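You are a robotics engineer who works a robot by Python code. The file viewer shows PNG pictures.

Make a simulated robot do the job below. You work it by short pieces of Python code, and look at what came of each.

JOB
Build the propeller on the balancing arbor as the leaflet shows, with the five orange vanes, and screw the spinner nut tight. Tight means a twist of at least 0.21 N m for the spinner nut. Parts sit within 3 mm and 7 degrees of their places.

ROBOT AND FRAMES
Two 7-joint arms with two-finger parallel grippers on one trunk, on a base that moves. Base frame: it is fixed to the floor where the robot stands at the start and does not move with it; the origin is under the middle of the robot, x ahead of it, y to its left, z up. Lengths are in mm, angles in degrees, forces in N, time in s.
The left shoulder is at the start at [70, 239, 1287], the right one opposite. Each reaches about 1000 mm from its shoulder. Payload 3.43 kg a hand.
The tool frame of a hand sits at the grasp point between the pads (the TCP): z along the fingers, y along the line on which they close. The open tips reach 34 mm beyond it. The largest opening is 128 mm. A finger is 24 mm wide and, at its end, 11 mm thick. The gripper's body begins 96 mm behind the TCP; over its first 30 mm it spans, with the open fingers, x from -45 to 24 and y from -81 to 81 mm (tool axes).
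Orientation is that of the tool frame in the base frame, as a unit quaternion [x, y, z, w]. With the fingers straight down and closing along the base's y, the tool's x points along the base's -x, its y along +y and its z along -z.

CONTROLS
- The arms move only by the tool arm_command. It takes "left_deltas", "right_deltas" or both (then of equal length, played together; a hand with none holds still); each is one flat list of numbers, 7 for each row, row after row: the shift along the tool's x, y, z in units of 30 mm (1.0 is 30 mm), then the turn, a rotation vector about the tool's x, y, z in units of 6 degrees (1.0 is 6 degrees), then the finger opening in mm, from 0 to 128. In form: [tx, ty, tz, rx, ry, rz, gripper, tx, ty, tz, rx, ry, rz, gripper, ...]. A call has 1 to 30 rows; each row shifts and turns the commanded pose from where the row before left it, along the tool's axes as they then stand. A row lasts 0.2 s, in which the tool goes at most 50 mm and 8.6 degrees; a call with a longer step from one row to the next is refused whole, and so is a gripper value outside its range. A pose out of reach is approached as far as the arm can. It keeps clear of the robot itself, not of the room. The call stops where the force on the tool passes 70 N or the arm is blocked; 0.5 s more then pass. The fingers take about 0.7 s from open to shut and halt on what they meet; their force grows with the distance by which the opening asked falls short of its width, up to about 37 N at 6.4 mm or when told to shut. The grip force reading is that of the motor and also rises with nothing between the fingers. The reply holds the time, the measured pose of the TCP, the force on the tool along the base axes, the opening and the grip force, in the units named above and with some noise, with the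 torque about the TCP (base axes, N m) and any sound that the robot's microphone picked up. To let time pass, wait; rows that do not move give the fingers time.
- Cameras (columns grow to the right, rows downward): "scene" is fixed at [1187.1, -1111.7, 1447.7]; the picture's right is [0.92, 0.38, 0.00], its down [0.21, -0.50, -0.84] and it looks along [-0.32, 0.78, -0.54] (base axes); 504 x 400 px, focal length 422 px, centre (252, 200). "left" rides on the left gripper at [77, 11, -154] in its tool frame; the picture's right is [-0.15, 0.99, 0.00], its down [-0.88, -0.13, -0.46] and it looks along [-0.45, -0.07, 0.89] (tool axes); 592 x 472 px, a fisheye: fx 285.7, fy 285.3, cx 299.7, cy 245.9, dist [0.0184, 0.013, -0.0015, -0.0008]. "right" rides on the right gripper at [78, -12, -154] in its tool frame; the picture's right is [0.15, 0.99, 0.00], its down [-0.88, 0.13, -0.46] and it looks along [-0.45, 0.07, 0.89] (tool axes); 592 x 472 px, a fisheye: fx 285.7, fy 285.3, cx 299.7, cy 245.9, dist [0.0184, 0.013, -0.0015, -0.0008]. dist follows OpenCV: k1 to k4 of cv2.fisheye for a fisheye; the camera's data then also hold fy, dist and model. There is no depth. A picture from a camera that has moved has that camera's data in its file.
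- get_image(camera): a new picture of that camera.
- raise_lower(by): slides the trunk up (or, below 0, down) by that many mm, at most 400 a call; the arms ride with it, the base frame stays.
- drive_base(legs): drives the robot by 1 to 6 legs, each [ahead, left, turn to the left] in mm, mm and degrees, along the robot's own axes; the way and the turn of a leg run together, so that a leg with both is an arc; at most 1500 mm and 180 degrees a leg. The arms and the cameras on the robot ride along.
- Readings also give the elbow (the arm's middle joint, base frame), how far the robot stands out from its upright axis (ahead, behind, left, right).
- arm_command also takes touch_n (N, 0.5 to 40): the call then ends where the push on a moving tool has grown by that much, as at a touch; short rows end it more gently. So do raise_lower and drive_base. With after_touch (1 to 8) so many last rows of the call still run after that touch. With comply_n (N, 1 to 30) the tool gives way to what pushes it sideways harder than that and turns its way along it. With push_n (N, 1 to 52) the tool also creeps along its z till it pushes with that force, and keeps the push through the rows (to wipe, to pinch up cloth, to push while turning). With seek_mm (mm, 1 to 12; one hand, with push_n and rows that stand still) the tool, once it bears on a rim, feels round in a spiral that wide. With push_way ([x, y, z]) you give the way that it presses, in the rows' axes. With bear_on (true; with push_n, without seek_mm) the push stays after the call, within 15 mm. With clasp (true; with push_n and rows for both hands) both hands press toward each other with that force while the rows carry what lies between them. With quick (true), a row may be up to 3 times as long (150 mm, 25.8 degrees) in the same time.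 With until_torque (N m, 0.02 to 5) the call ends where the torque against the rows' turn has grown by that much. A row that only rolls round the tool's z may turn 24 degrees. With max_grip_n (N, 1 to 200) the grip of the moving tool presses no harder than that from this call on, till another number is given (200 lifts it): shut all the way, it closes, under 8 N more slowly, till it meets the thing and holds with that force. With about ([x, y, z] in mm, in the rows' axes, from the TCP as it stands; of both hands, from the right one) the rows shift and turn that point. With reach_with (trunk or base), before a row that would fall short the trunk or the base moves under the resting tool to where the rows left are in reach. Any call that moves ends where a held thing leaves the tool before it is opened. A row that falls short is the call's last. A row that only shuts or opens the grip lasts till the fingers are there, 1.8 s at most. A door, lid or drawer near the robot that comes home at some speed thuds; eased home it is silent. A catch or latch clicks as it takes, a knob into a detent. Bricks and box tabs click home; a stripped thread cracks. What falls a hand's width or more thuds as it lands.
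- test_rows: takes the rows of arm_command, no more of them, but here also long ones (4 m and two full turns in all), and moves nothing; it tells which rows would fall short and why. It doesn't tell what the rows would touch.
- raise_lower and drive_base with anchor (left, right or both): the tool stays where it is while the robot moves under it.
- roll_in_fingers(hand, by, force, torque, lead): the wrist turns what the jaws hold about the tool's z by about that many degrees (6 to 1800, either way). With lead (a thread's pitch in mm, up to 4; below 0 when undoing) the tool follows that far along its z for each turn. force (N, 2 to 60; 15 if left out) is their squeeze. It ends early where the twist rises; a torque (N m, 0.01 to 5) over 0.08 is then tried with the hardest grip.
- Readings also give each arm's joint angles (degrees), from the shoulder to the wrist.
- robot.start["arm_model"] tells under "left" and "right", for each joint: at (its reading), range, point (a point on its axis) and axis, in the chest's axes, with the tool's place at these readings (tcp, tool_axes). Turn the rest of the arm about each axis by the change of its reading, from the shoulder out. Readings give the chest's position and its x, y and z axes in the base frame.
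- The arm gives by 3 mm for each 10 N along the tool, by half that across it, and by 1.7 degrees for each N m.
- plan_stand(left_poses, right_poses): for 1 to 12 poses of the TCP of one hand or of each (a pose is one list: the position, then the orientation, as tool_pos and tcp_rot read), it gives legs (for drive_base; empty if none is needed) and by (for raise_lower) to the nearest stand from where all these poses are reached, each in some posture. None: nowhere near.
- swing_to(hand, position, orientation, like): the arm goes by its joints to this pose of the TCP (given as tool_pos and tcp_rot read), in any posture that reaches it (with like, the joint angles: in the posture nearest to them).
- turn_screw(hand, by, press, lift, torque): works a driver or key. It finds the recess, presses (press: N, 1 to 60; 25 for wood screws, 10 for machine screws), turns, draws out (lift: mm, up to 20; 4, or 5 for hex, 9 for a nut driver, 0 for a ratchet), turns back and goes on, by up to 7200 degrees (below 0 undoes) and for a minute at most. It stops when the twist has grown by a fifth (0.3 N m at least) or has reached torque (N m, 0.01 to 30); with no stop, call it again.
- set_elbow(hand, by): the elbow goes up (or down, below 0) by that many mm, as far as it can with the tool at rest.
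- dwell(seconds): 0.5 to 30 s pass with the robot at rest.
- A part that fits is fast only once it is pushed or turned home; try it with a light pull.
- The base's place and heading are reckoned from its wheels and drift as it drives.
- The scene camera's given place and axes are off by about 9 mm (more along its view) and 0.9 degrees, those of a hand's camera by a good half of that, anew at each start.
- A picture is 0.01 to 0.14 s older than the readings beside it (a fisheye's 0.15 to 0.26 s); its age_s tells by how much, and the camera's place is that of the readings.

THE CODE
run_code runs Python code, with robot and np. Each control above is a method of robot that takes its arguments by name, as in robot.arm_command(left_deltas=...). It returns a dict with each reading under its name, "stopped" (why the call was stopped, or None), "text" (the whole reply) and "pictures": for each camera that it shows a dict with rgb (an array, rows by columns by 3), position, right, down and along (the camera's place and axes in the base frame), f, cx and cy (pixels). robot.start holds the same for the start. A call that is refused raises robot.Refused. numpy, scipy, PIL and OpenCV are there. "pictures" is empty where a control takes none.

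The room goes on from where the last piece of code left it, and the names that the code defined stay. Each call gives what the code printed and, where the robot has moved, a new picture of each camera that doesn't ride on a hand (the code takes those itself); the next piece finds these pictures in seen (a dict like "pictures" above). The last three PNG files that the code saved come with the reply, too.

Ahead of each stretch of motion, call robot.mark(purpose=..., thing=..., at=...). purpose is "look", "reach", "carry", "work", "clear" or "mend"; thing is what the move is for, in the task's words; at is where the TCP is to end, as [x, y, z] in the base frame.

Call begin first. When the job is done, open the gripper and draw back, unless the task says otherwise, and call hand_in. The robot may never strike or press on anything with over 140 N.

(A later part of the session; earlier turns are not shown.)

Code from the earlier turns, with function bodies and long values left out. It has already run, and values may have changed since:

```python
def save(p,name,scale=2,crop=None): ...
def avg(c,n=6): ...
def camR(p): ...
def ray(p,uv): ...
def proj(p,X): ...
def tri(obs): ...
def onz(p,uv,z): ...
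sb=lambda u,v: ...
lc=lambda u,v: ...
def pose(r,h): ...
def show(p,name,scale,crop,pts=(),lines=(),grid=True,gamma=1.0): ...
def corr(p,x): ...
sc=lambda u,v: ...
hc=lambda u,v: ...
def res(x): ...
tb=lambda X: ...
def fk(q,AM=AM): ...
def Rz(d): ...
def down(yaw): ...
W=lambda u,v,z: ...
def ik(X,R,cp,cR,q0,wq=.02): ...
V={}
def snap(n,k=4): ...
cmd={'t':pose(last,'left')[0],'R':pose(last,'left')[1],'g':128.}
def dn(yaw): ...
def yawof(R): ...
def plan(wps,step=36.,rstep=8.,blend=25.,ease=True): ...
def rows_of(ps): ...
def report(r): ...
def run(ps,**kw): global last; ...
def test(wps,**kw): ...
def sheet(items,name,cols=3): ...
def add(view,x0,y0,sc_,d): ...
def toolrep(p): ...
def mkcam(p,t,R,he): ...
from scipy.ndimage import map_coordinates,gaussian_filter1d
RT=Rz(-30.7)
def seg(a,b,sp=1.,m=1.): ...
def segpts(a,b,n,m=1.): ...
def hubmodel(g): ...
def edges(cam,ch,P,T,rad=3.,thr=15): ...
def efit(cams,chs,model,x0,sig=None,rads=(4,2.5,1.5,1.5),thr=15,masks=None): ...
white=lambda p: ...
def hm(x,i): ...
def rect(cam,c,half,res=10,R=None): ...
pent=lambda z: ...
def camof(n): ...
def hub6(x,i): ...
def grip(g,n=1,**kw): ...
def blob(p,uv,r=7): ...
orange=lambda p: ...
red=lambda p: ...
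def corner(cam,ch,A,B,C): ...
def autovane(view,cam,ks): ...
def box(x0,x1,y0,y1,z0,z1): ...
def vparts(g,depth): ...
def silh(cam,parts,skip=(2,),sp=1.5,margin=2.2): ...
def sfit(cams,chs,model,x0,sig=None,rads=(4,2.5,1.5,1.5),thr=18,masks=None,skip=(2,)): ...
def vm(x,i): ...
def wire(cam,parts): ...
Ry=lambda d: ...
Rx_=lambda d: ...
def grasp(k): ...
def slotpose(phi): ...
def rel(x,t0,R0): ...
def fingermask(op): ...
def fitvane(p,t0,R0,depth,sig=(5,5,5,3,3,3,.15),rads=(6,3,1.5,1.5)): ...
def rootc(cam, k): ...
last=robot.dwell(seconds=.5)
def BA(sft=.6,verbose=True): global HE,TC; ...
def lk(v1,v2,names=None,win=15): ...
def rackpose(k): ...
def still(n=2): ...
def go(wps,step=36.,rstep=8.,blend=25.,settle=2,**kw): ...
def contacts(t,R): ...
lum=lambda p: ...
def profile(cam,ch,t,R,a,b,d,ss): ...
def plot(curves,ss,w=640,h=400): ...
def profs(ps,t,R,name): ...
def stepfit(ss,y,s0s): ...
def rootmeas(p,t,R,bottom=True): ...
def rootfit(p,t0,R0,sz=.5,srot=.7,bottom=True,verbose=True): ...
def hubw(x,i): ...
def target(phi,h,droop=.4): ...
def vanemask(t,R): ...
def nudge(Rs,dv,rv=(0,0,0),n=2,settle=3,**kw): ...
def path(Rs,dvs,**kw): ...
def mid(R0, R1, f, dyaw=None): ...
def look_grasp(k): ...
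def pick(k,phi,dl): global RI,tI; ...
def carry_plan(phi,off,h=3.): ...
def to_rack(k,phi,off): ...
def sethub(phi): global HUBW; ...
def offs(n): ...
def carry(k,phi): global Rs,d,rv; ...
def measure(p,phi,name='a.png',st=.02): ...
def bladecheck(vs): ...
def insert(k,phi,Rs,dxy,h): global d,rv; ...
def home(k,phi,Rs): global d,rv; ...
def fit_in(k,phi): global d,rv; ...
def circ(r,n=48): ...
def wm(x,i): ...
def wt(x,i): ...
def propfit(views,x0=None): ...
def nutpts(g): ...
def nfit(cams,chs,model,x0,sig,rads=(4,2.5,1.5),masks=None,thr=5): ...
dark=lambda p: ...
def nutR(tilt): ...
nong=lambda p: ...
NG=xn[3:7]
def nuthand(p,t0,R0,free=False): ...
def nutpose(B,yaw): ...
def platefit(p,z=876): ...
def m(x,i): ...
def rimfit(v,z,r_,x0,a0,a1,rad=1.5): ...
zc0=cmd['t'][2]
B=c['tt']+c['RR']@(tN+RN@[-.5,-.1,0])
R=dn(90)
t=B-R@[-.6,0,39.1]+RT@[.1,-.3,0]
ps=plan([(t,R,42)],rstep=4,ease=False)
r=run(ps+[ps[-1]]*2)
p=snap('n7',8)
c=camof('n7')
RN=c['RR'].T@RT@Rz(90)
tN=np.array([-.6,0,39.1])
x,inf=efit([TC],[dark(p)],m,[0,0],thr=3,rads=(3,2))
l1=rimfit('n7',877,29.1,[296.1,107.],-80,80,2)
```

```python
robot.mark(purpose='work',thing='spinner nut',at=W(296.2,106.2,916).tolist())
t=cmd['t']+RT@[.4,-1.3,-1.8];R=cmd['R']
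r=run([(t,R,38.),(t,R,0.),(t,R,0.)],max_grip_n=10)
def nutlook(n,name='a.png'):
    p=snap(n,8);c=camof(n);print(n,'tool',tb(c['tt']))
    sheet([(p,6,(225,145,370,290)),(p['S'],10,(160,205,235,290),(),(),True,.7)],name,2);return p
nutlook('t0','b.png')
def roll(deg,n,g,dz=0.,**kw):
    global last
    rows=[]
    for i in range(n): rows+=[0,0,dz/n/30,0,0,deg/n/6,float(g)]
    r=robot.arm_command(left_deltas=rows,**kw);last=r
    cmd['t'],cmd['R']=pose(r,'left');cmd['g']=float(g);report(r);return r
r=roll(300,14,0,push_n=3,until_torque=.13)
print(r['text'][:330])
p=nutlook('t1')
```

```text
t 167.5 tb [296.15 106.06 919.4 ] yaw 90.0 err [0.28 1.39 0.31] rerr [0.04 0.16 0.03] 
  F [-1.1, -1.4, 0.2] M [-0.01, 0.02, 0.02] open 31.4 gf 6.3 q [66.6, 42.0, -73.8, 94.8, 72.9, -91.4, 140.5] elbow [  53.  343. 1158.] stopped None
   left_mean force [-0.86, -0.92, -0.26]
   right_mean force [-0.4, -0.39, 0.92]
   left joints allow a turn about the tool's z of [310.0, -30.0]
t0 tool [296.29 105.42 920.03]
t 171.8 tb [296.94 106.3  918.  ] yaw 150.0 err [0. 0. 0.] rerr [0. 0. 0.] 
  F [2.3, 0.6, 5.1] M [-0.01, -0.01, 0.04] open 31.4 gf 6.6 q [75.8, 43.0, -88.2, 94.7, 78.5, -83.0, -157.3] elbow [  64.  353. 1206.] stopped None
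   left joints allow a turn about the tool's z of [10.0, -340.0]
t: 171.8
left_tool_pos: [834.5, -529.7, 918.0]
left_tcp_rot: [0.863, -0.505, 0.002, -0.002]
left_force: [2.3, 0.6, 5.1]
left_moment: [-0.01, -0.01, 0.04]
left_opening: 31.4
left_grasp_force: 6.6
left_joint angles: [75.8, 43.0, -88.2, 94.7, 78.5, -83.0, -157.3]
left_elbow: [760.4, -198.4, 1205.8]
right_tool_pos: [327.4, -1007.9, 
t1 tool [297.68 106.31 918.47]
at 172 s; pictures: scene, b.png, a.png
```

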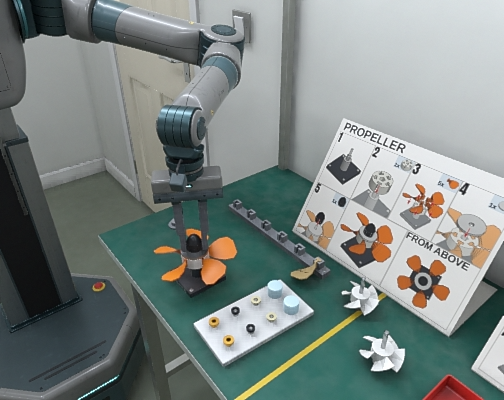

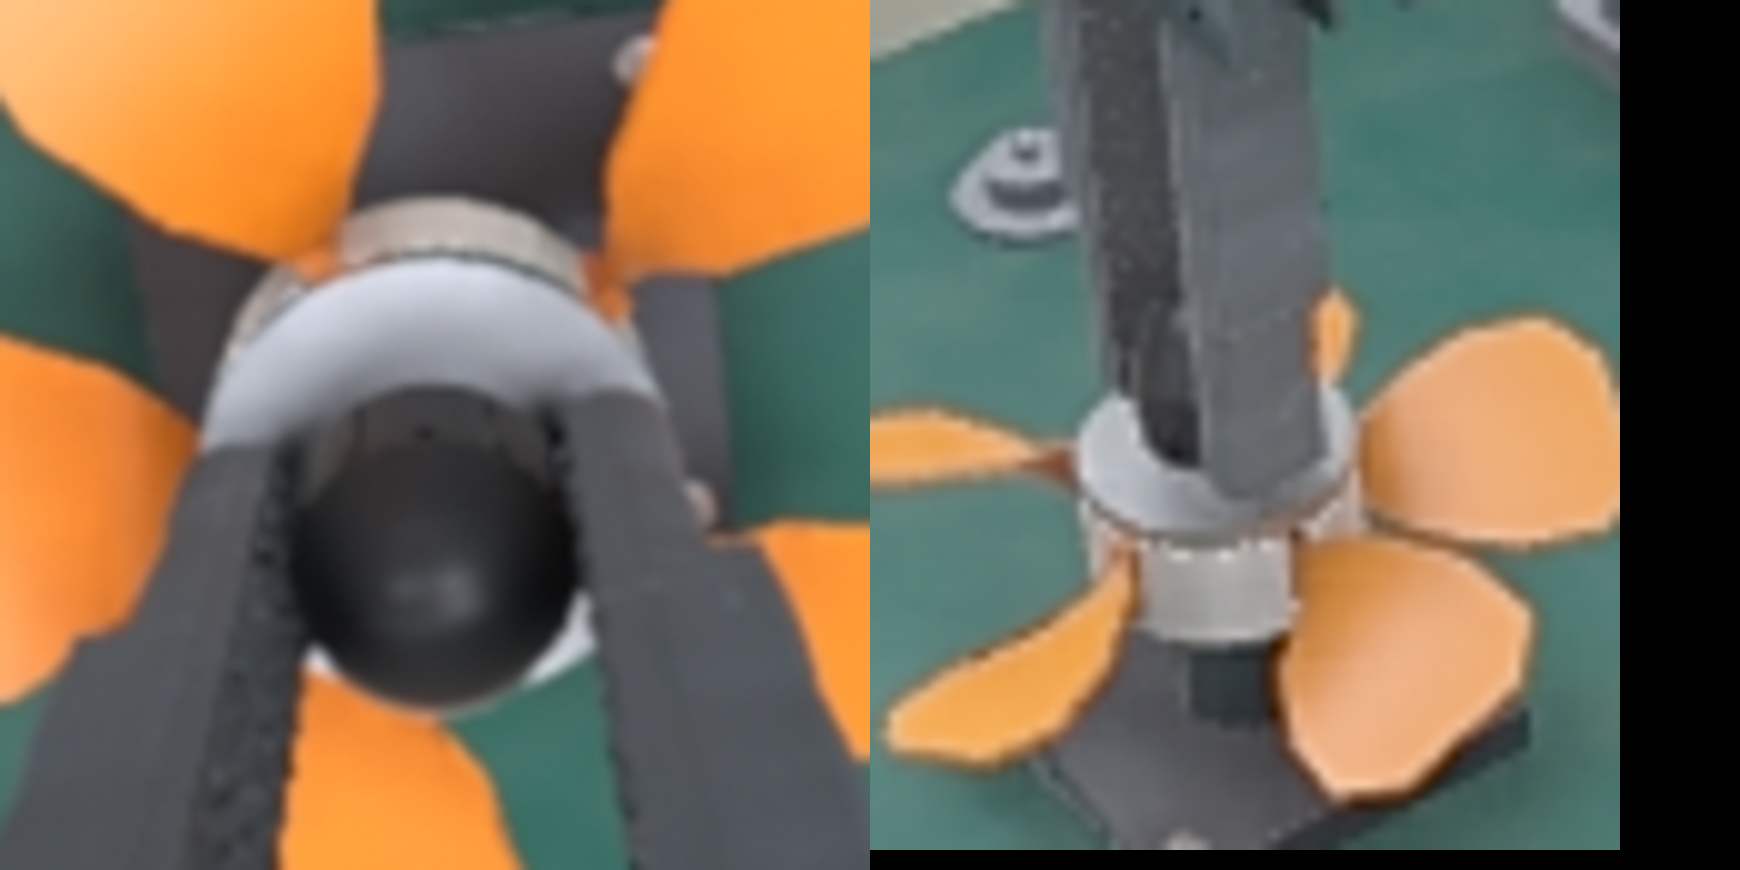

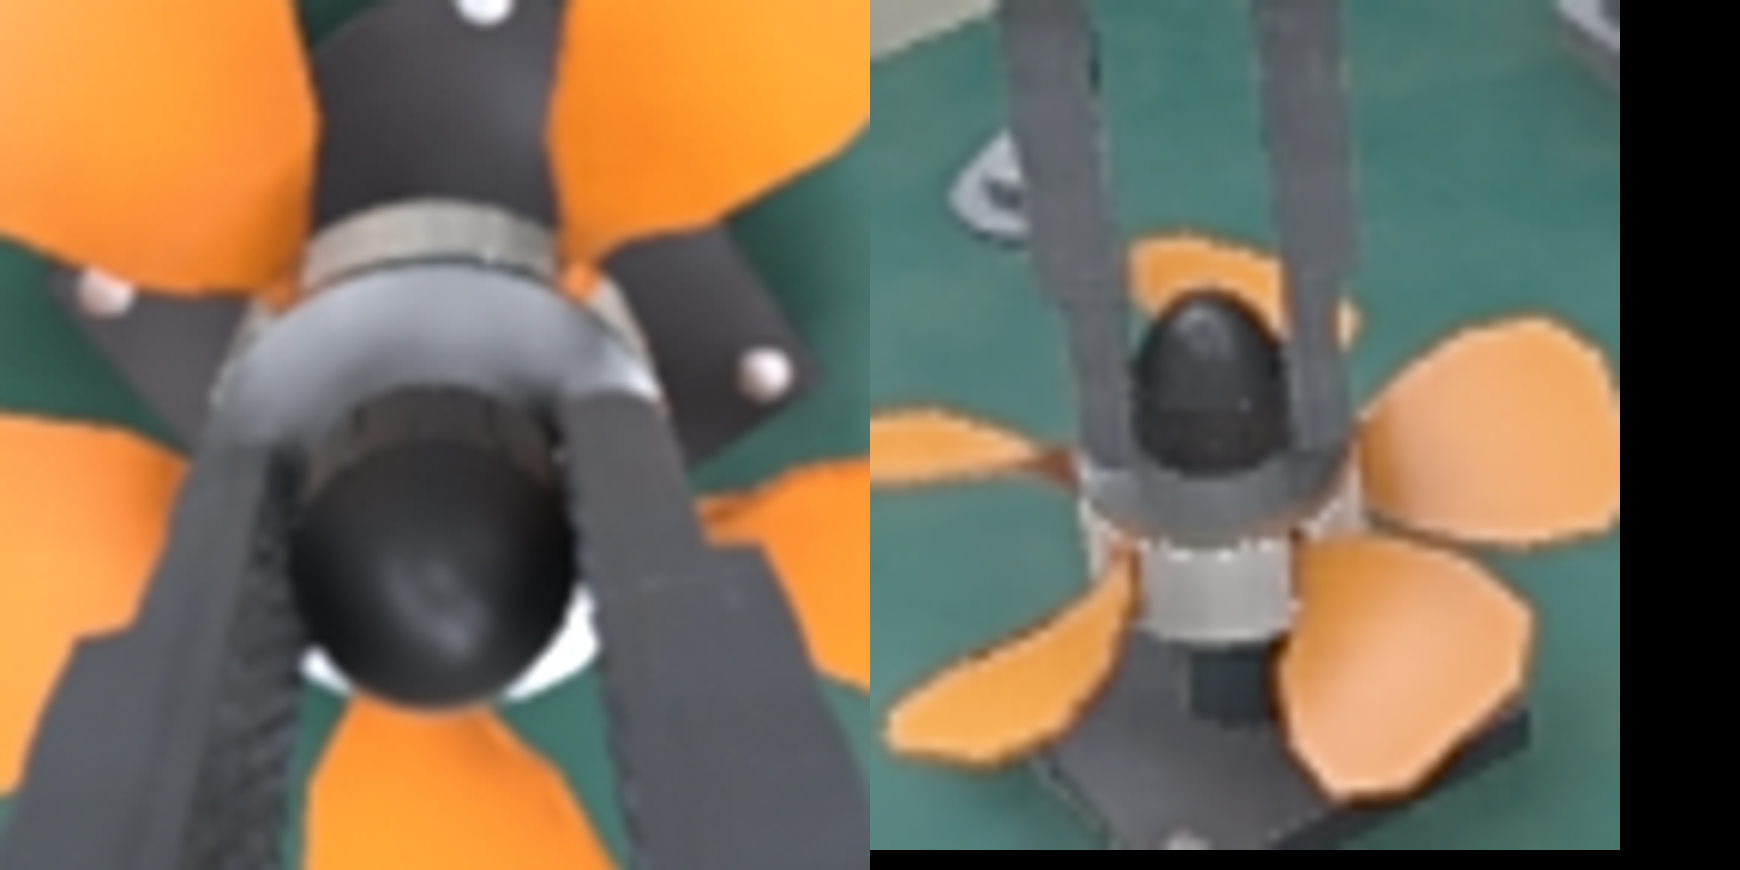

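```python
def back(deg=300,up=1.2):
    global last
    n=int(np.ceil(deg/23.5))
    rows=[0,0,0,0,0,0,41.]+[0,0,-up/30,0,0,0,41.]+[0,0,0,0,0,-deg/n/6,41.]*n
    r=robot.arm_command(left_deltas=rows);last=r;cmd['t'],cmd['R']=pose(r,'left');cmd['g']=41.;report(r)
def nuttop(S):
    ys=np.arange(228,242,.1);I=np.mean([map_coordinates(S['rgb'][...,0].astype(float),[ys-.5,0*ys+u_-.5],order=3) for u_ in (192.8,193.6,194.4)],0)
    g=gaussian_filter1d(I,5,order=1);return ys[np.argmin(g)]
back()
r=grip(0,max_grip_n=10)
r=roll(300,14,0,push_n=3,until_torque=.13)
p=nutlook('t2');print(nuttop(V['t1']['S']),nuttop(p['S']))
```

```text
t 175.4 tb [296.96 106.08 918.4 ] yaw 90.2 err [0. 0. 0.] rerr [0. 0. 0.] 
  F [0.3, 0.3, 0.4] M [0.03, -0.03, -0.04] open 40.1 gf 0.0 q [59.7, 39.8, -62.6, 94.5, 67.7, -98.1, 138.1] elbow [  47.  336. 1122.] stopped None
   left joints allow a turn about the tool's z of [310.0, -40.0]
t 176.4 tb [296.1  104.98 919.  ] yaw 90.3 err [-1.3 -0.5  0.6] rerr [ 0.11 -0.2   0.1 ] 
  F [0.8, -1.1, 1.6] M [-0.06, -0.12, 0.03] open 31.5 gf 9.9 q [59.7, 39.8, -62.7, 94.6, 67.5, -98.2, 138.4] elbow [  47.  336. 1122.] stopped None
   left_mean force [-0.2, -0.14, 0.48]
   right_mean force [-0.06, 0.1, 0.25]
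   left joints allow a turn about the tool's z of [310.0, -40.0]
t 180.7 tb [296.82 106.11 917.  ] yaw 150.2 err [0. 0. 0.] rerr [0. 0. 0.] 
  F [4.8, -1.2, 3.1] M [0.04, -0.22, 0.03] open 31.4 gf 9.4 q [72.9, 43.0, -83.7, 94.9, 76.7, -85.4, -157.7] elbow [  59.  353. 1190.] stopped None
   left joints allow a turn about the tool's z of [10.0, -340.0]
t2 tool [297.11 105.42 917.03]
233.89999999999966 234.09999999999965
at 181 s; pictures: scene, a.png
```

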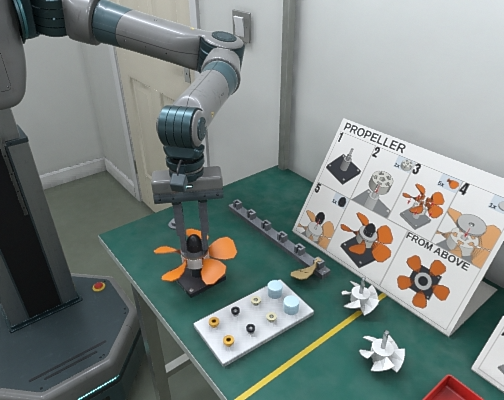

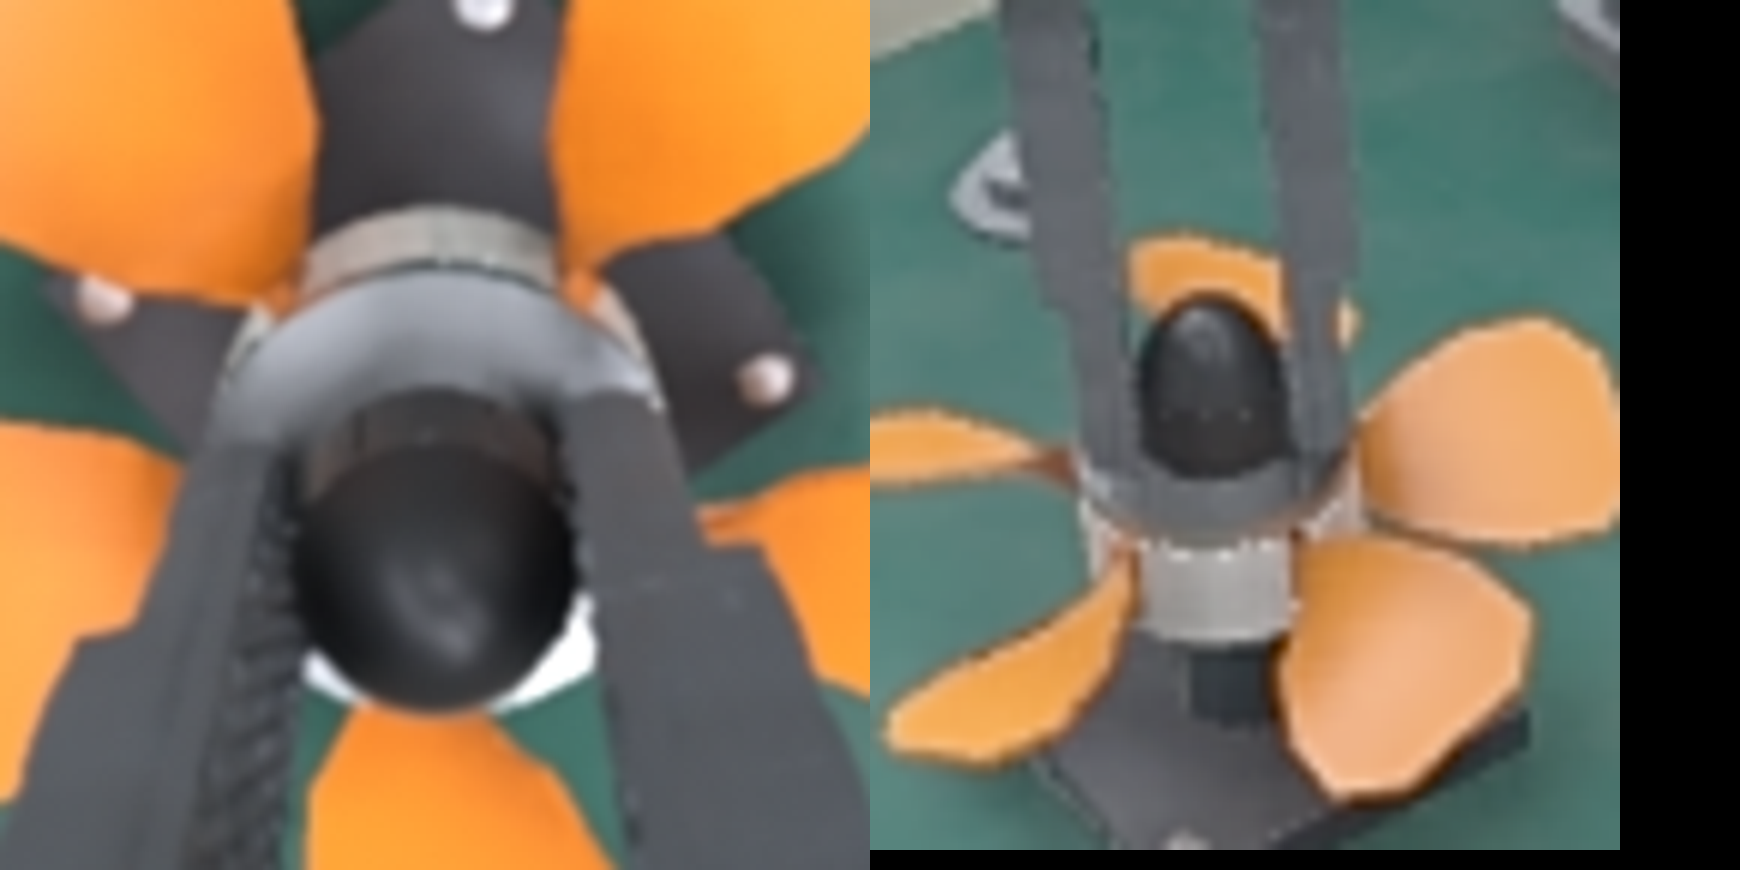

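```python
def back(deg=300,up=1.2):
    global last
    n=int(np.ceil(deg/23.5));F=np.array(last['left_force'])*[1,1,0];dv=cmd['R'].T@(np.clip(F*.1,-.8,.8)+[0,0,up])
    rows=[0,0,0,0,0,0,41.]+[*map(float,dv/30),0,0,0,41.]+[0,0,0,0,0,-deg/n/6,41.]*n
    r=robot.arm_command(left_deltas=rows);last=r;cmd['t'],cmd['R']=pose(r,'left');cmd['g']=41.;report(r)
back()
r=grip(0,max_grip_n=10)
r=roll(300,14,0,push_n=3,until_torque=.13)
p=nutlook('t3');print([nuttop(V[n]['S']) for n in ('t1','t2','t3')])
```

```text
t 184.6 tb [296.39 104.69 918.8 ] yaw 90.3 err [0. 0. 0.] rerr [0. 0. 0.] 
  F [-0.1, 0.5, 0.1] M [0.01, 0.01, -0.02] open 41.6 gf 0.2 q [54.3, 37.1, -53.6, 94.5, 62.4, -103.7, 135.7] elbow [  39.  320. 1093.] stopped None
   left joints allow a turn about the tool's z of [310.0, -40.0]
t 185.5 tb [296.08 104.62 918.5 ] yaw 90.3 err [-0.3  0.1 -0.3] rerr [0. 0. 0.] 
  F [-0.3, -1.3, 0.4] M [-0.06, -0.04, 0.0] open 31.6 gf 6.3 q [54.2, 37.2, -53.5, 94.6, 62.4, -103.6, 135.7] elbow [  39.  320. 1093.] stopped None
   left_mean force [-0.06, -0.15, -0.38]
   right_mean force [0.1, -0.03, -0.06]
   left joints allow a turn about the tool's z of [310.0, -40.0]
t 189.8 tb [296.55 105.6  915.8 ] yaw 150.2 err [0. 0. 0.] rerr [0. 0. 0.] 
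  F [2.2, 1.3, 1.8] M [-0.02, -0.03, 0.06] open 31.5 gf 6.5 q [70.7, 42.5, -80.6, 94.5, 75.2, -87.5, -158.2] elbow [  60.  349. 1177.] stopped None
   left joints allow a turn about the tool's z of [10.0, -340.0]
t3 tool [297.57 105.41 916.01]
[np.float64(233.89999999999966), np.float64(234.09999999999965), np.float64(234.59999999999962)]
at 190 s; pictures: scene, a.png
```

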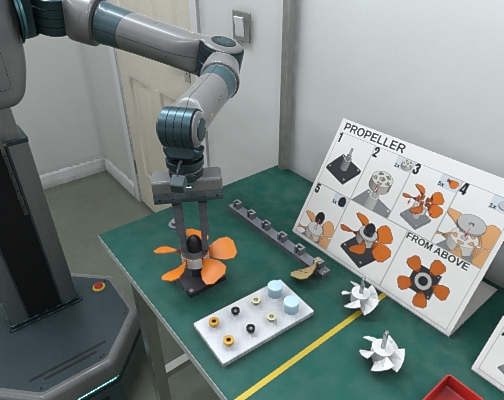

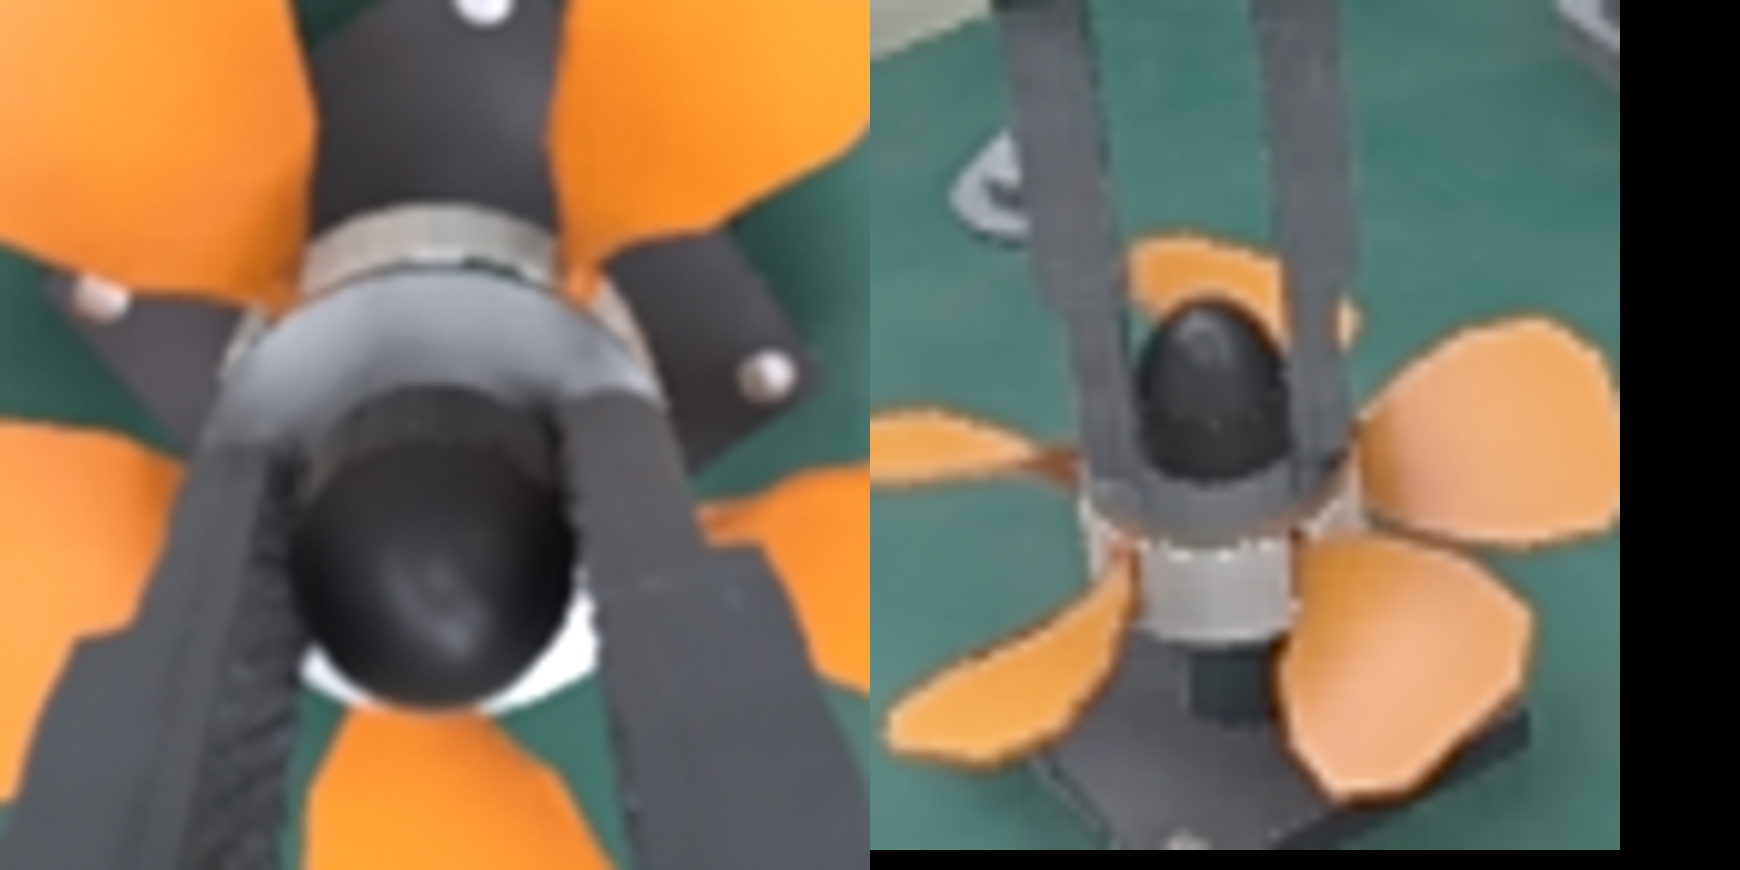

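```python
back(up=.7)
r=grip(0,max_grip_n=10)
r=roll(300,14,0,push_n=3,until_torque=.13)
p=nutlook('t4');print([nuttop(V[n]['S']) for n in ('t1','t2','t3','t4')])
```

```text
t 193.7 tb [296.33 106.75 916.2 ] yaw 90.2 err [0. 0. 0.] rerr [0. 0. 0.] 
  F [0.2, -0.2, -0.1] M [0.01, -0.04, -0.02] open 40.6 gf 0.1 q [50.2, 34.5, -46.4, 94.2, 57.8, -107.9, 132.6] elbow [  37.  305. 1067.] stopped None
   left joints allow a turn about the tool's z of [310.0, -40.0]
t 194.6 tb [297.03 105.77 916.9 ] yaw 90.2 err [ 0.1 -1.2  0.7] rerr [-0.16  0.04  0.  ] 
  F [-1.7, 1.5, -0.4] M [0.12, 0.06, 0.03] open 31.4 gf 9.3 q [50.1, 34.5, -46.4, 94.4, 57.8, -107.8, 132.7] elbow [  38.  309. 1068.] stopped None
   left_mean force [-0.43, 0.6, 0.14]
   right_mean force [0.02, -0.25, 0.08]
   left joints allow a turn about the tool's z of [310.0, -40.0]
t 198.9 tb [295.97 106.19 914.9 ] yaw 150.4 err [0. 0. 0.] rerr [0. 0. 0.] 
  F [-1.9, 3.6, 1.2] M [0.0, 0.04, 0.01] open 31.4 gf 9.4 q [69.0, 42.2, -78.3, 94.1, 74.3, -88.8, -158.6] elbow [  59.  349. 1170.] stopped None
   left joints allow a turn about the tool's z of [10.0, -340.0]
t4 tool [296.15 106.55 914.53]
[np.float64(233.89999999999966), np.float64(234.09999999999965), np.float64(234.59999999999962), np.float64(234.9999999999996)]
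at 199 s; pictures: scene, a.png
```

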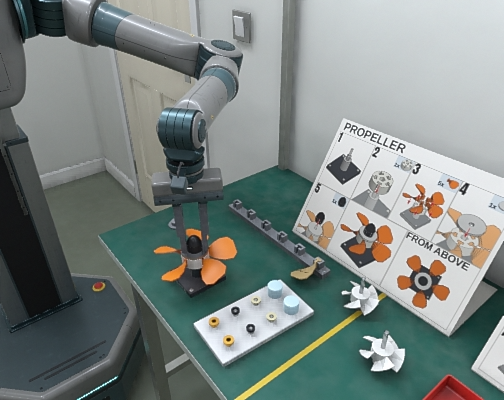

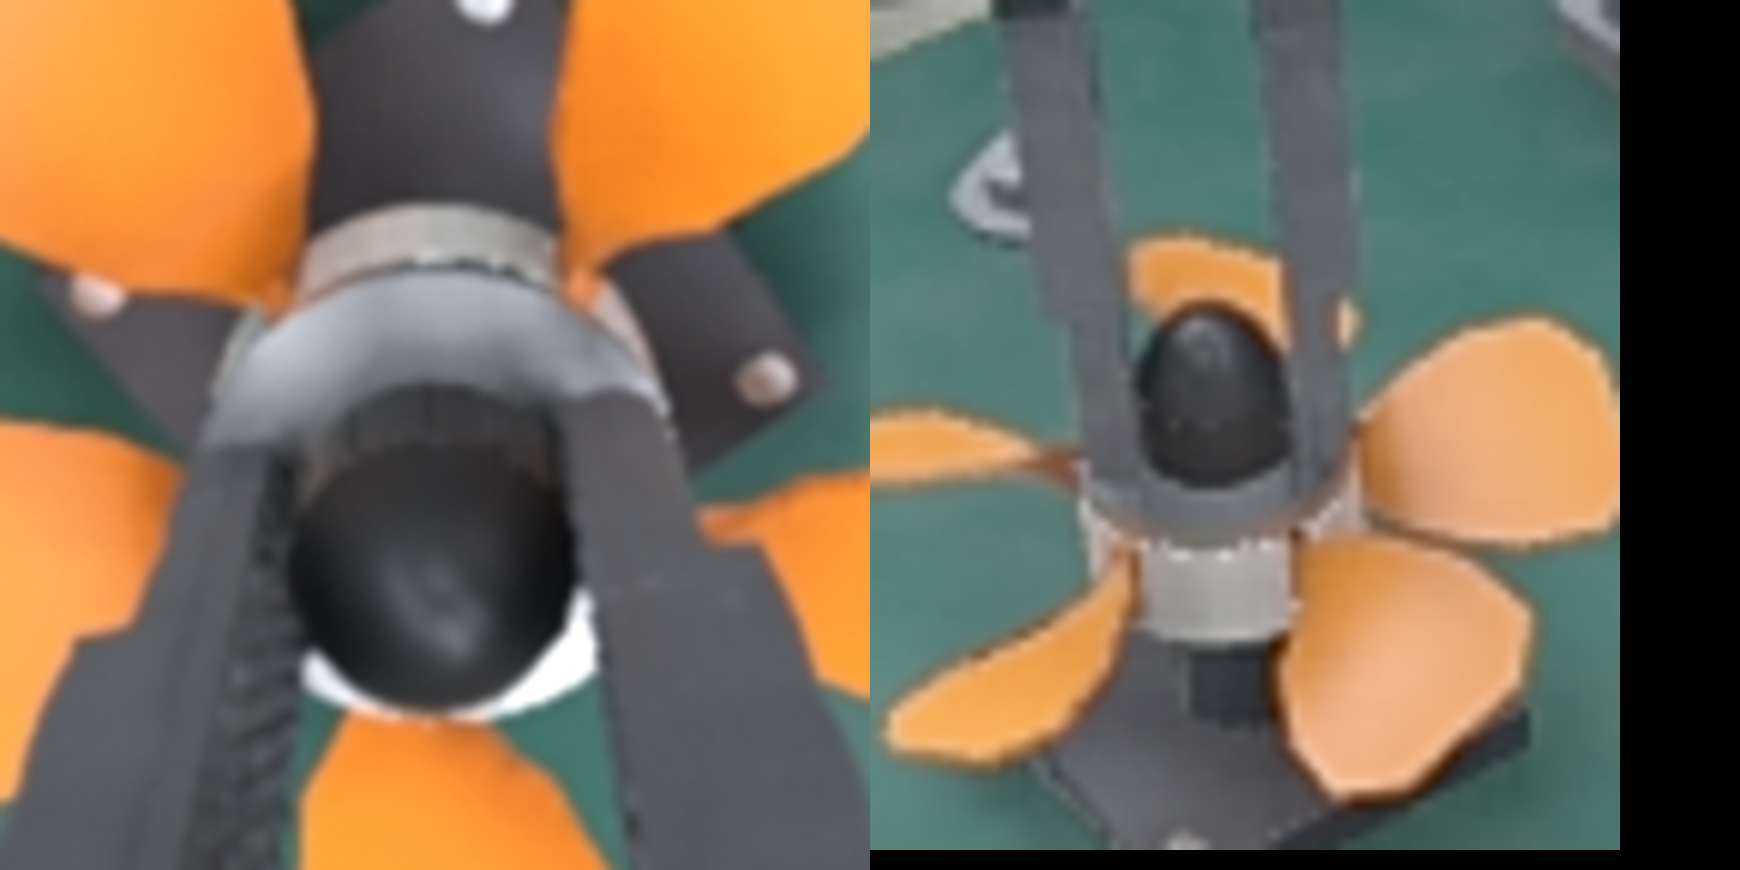

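```python
back(270,up=1.4)
r=grip(0,max_grip_n=10)
r=roll(270,17,0,push_n=3,until_torque=.13)
p=nutlook('t5');print([nuttop(V[n]['S']) for n in ('t3','t4','t5')])
```

```text
t 202.6 tb [295.9  105.91 915.2 ] yaw 60.2 err [0. 0. 0.] rerr [0. 0. 0.] 
  F [-0.2, 0.3, 0.3] M [-0.05, 0.01, 0.0] open 41.2 gf 0.1 q [49.9, 34.4, -46.1, 94.6, 57.3, -107.9, 102.6] elbow [  33.  306. 1067.] stopped None
   left joints allow a turn about the tool's z of [280.0, -70.0]
t 203.9 tb [295.78 106.31 915.4 ] yaw 60.2 err [0.1 0.4 0.2] rerr [0.22 0.06 0.  ] 
  F [-1.2, 0.4, -1.0] M [0.0, -0.02, -0.02] open 31.8 gf 6.7 q [50.0, 34.3, -46.2, 94.4, 57.4, -108.2, 102.6] elbow [  35.  307. 1070.] stopped None
   left_mean force [-0.32, 0.53, 0.05]
   right_mean force [-0.21, 0.05, 0.02]
   left joints allow a turn about the tool's z of [280.0, -70.0]
t 207.9 tb [296.73 104.9  914.8 ] yaw 169.4 err [0. 0. 0.] rerr [0. 0. 0.] 
  F [-0.3, -0.7, 1.8] M [0.04, -0.08, -0.12] open 31.9 gf 7.6 q [66.5, 42.1, -74.4, 94.5, 72.7, -90.5, -140.4] elbow [  52.  344. 1158.] stopped stopped in row 17 (left hand): the torque grew by the amount asked; the commanded pose is now the measured one
   left joints allow a turn about the tool's z of [30.0, -320.0]
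   stopped in row 17 (left hand) the torque grew by the amount asked; the commanded pose is now the measured one
t5 tool [296.67 105.73 914.11]
[np.float64(234.59999999999962), np.float64(234.9999999999996), np.float64(235.1999999999996)]
at 208 s; pictures: scene, a.png
```

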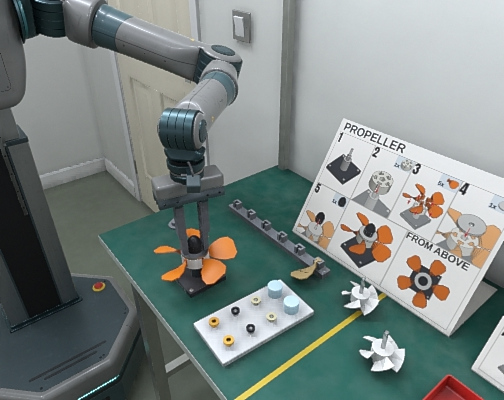

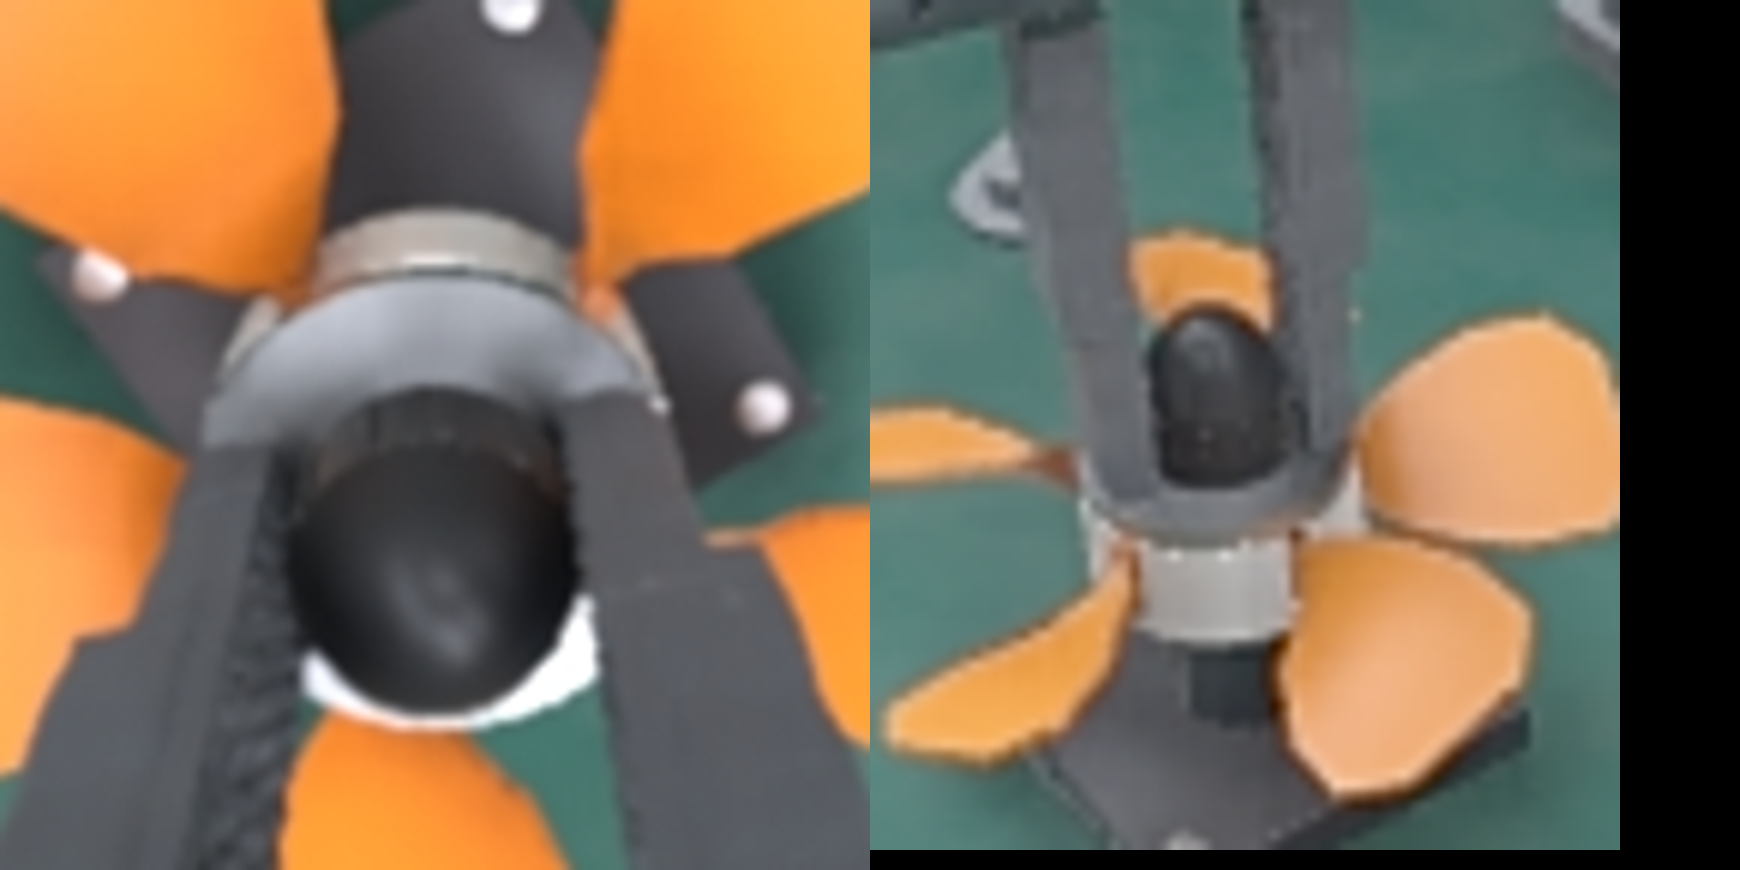

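```python
r=grip(0,max_grip_n=200);m0=r['left_moment'][2]
r=roll(24,12,0,until_torque=float(np.clip(.30-m0,.2,.42)))
print(r['text'][:330])
p=nutlook('t6')
```

```text
t 208.7 tb [296.51 104.88 914.8 ] yaw 171.4 err [-0.2  0.1  0. ] rerr [ 0.07 -0.15  2.07] 
  F [-0.6, -0.1, -0.3] M [-0.02, -0.03, 0.1] open 30.7 gf 36.0 q [66.3, 42.1, -74.2, 94.5, 72.5, -90.6, -138.1] elbow [  53.  346. 1154.] stopped None
   left_mean force [-0.82, -0.41, 0.01]
   right_mean force [-0.16, -0.15, -0.28]
   left joints allow a turn about the tool's z of [30.0, -320.0]
t 212.7 tb [296.73 104.9  914.8 ] yaw 156.0 err [0. 0. 0.] rerr [0. 0. 0.] 
  F [-1.2, 1.5, 0.8] M [-0.06, 0.0, -0.2] open 30.7 gf 35.3 q [67.1, 42.1, -75.4, 94.3, 73.1, -90.1, -153.5] elbow [  58.  347. 1161.] stopped stopped in row 10 (left hand): the torque grew by the amount asked; the commanded pose is now the measured one
   left joints allow a turn about the tool's z of [20.0, -340.0]
   stopped in row 10 (left hand) the torque grew by the amount asked; the commanded pose is now the measured one
t: 212.7
left_tool_pos: [833.6, -530.8, 914.8]
left_tcp_rot: [0.888, -0.459, -0.001, -0.001]
left_force: [-1.2, 1.5, 0.8]
left_moment: [-0.06, 0.0, -0.2]
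left_opening: 30.7
left_grasp_force: 35.3
left_joint angles: [67.1, 42.1, -75.4, 94.3, 73.1, -90.1, -153.5]
left_elbow: [751.5, -201.0, 1161.2]
right_tool_pos: [327.4, -1007.9,
t6 tool [296.74 105.49 913.75]
at 213 s; pictures: scene, a.png
```

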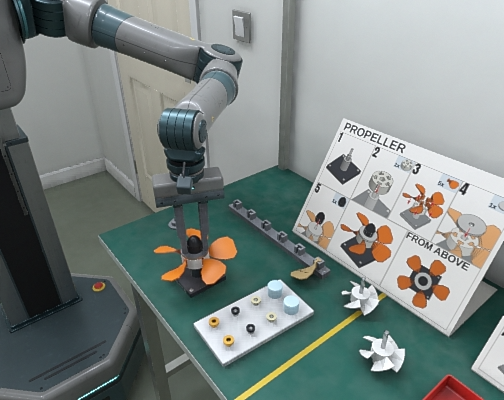

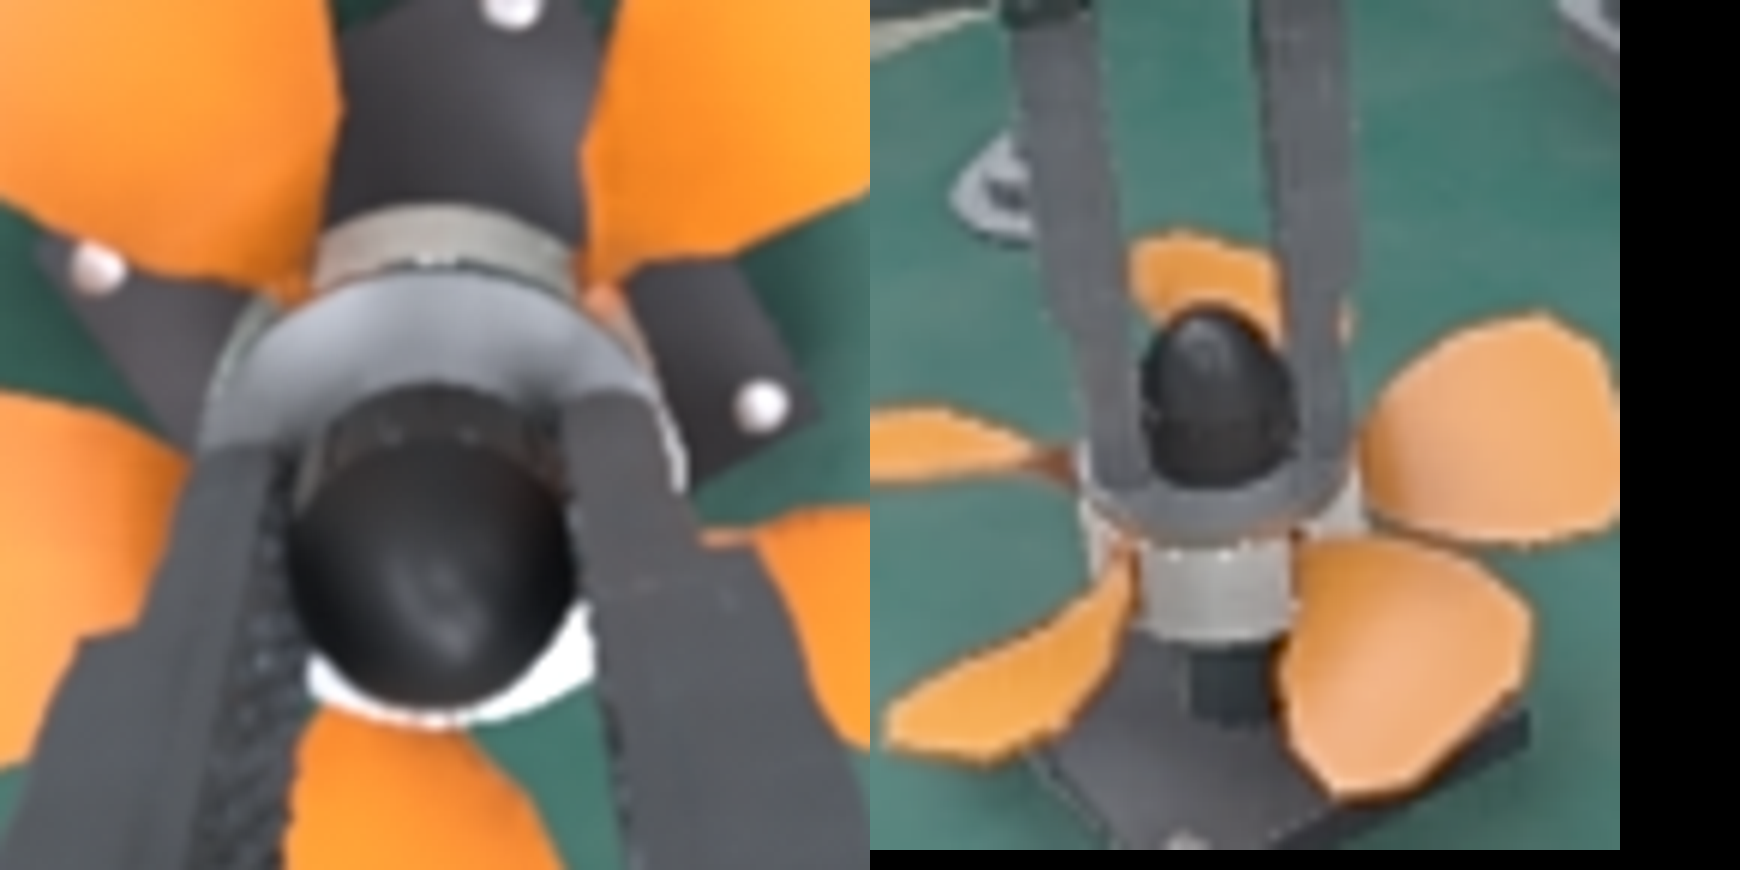

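```python
r=roll(7,4,0)
print(r['text'][:260])
```

```text
t 214.2 tb [296.73 104.9  914.8 ] yaw 150.2 err [0. 0. 0.] rerr [0. 0. 0.] 
  F [3.2, 2.1, 0.5] M [0.02, -0.08, 0.31] open 30.7 gf 35.4 q [67.4, 42.2, -75.9, 94.5, 73.2, -89.8, -159.1] elbow [  53.  349. 1162.] stopped None
   left joints allow a turn about the tool's z of [10.0, -340.0]
t: 214.2
left_tool_pos: [833.6, -530.8, 914.8]
left_tcp_rot: [0.864, -0.504, -0.001, 0.0]
left_force: [3.2, 2.1, 0.5]
left_moment: [0.02, -0.08, 0.31]
left_opening: 30.7
left_grasp_force: 35.4
left_joint angles: [67.4, 42.2, -75.9, 94.5, 73.2, -89.8, -159.1]
l
at 215 s; pictures: scene
```

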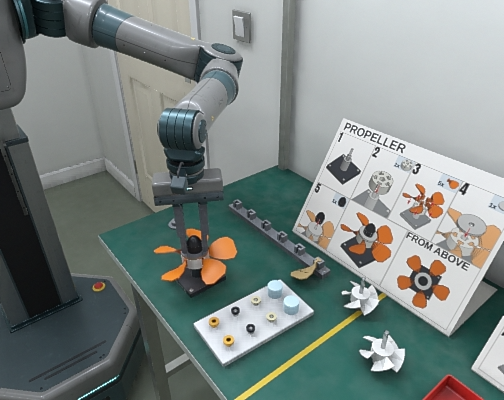

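```python
last=robot.dwell(seconds=.5);report(last);print(last['text'][:260])
```

```text
t 215.1 tb [296.73 104.9  914.7 ] yaw 149.9 err [ 0.   0.  -0.1] rerr [-0.06 -0.1  -0.26] 
  F [1.7, 1.5, -0.2] M [-0.19, -0.03, 0.09] open 30.7 gf 35.5 q [67.4, 42.2, -75.9, 94.5, 73.3, -89.8, -159.4] elbow [  53.  349. 1162.] stopped None
   left_mean force [2.32, 1.43, 0.05]
   right_mean force [0.06, -0.03, -0.03]
t: 215.1
left_tool_pos: [833.6, -530.8, 914.7]
left_tcp_rot: [0.863, -0.506, 0.0, 0.0]
left_force: [1.7, 1.5, -0.2]
left_mean force: [2.32, 1.43, 0.05]
left_moment: [-0.19, -0.03, 0.09]
left_opening: 30.7
left_grasp_force: 35.5
left_joint angles: [67.4, 42.2,
at 215 s; pictures: scene
```

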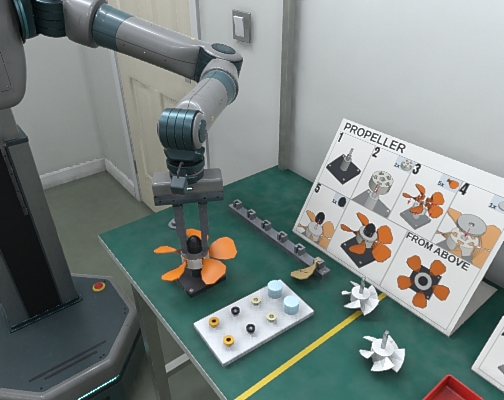

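```python
pa=nutlook('t7','b.png')
r=roll(4,2,0)
print(r['text'][:260])
pb=nutlook('t8')
```

```text
t7 tool [296.81 105.61 913.85]
t 215.9 tb [296.68 104.98 914.7 ] yaw 146.3 err [0. 0. 0.] rerr [0. 0. 0.] 
  F [0.3, 0.8, 0.5] M [-0.1, -0.05, 0.33] open 30.6 gf 35.1 q [67.6, 42.3, -76.1, 94.5, 73.4, -89.6, -163.0] elbow [  54.  348. 1163.] stopped None
   left joints allow a turn about the tool's z of [10.0, -350.0]
t: 215.9
left_tool_pos: [833.6, -530.7, 914.7]
left_tcp_rot: [0.846, -0.533, -0.001, 0.0]
left_force: [0.3, 0.8, 0.5]
left_moment: [-0.1, -0.05, 0.33]
left_opening: 30.6
left_grasp_force: 35.1
left_joint angles: [67.6, 42.3, -76.1, 94.5, 73.4, -89.6, -163.0]
l
t8 tool [297.1  105.8  913.31]
at 216 s; pictures: scene, b.png, a.png
```

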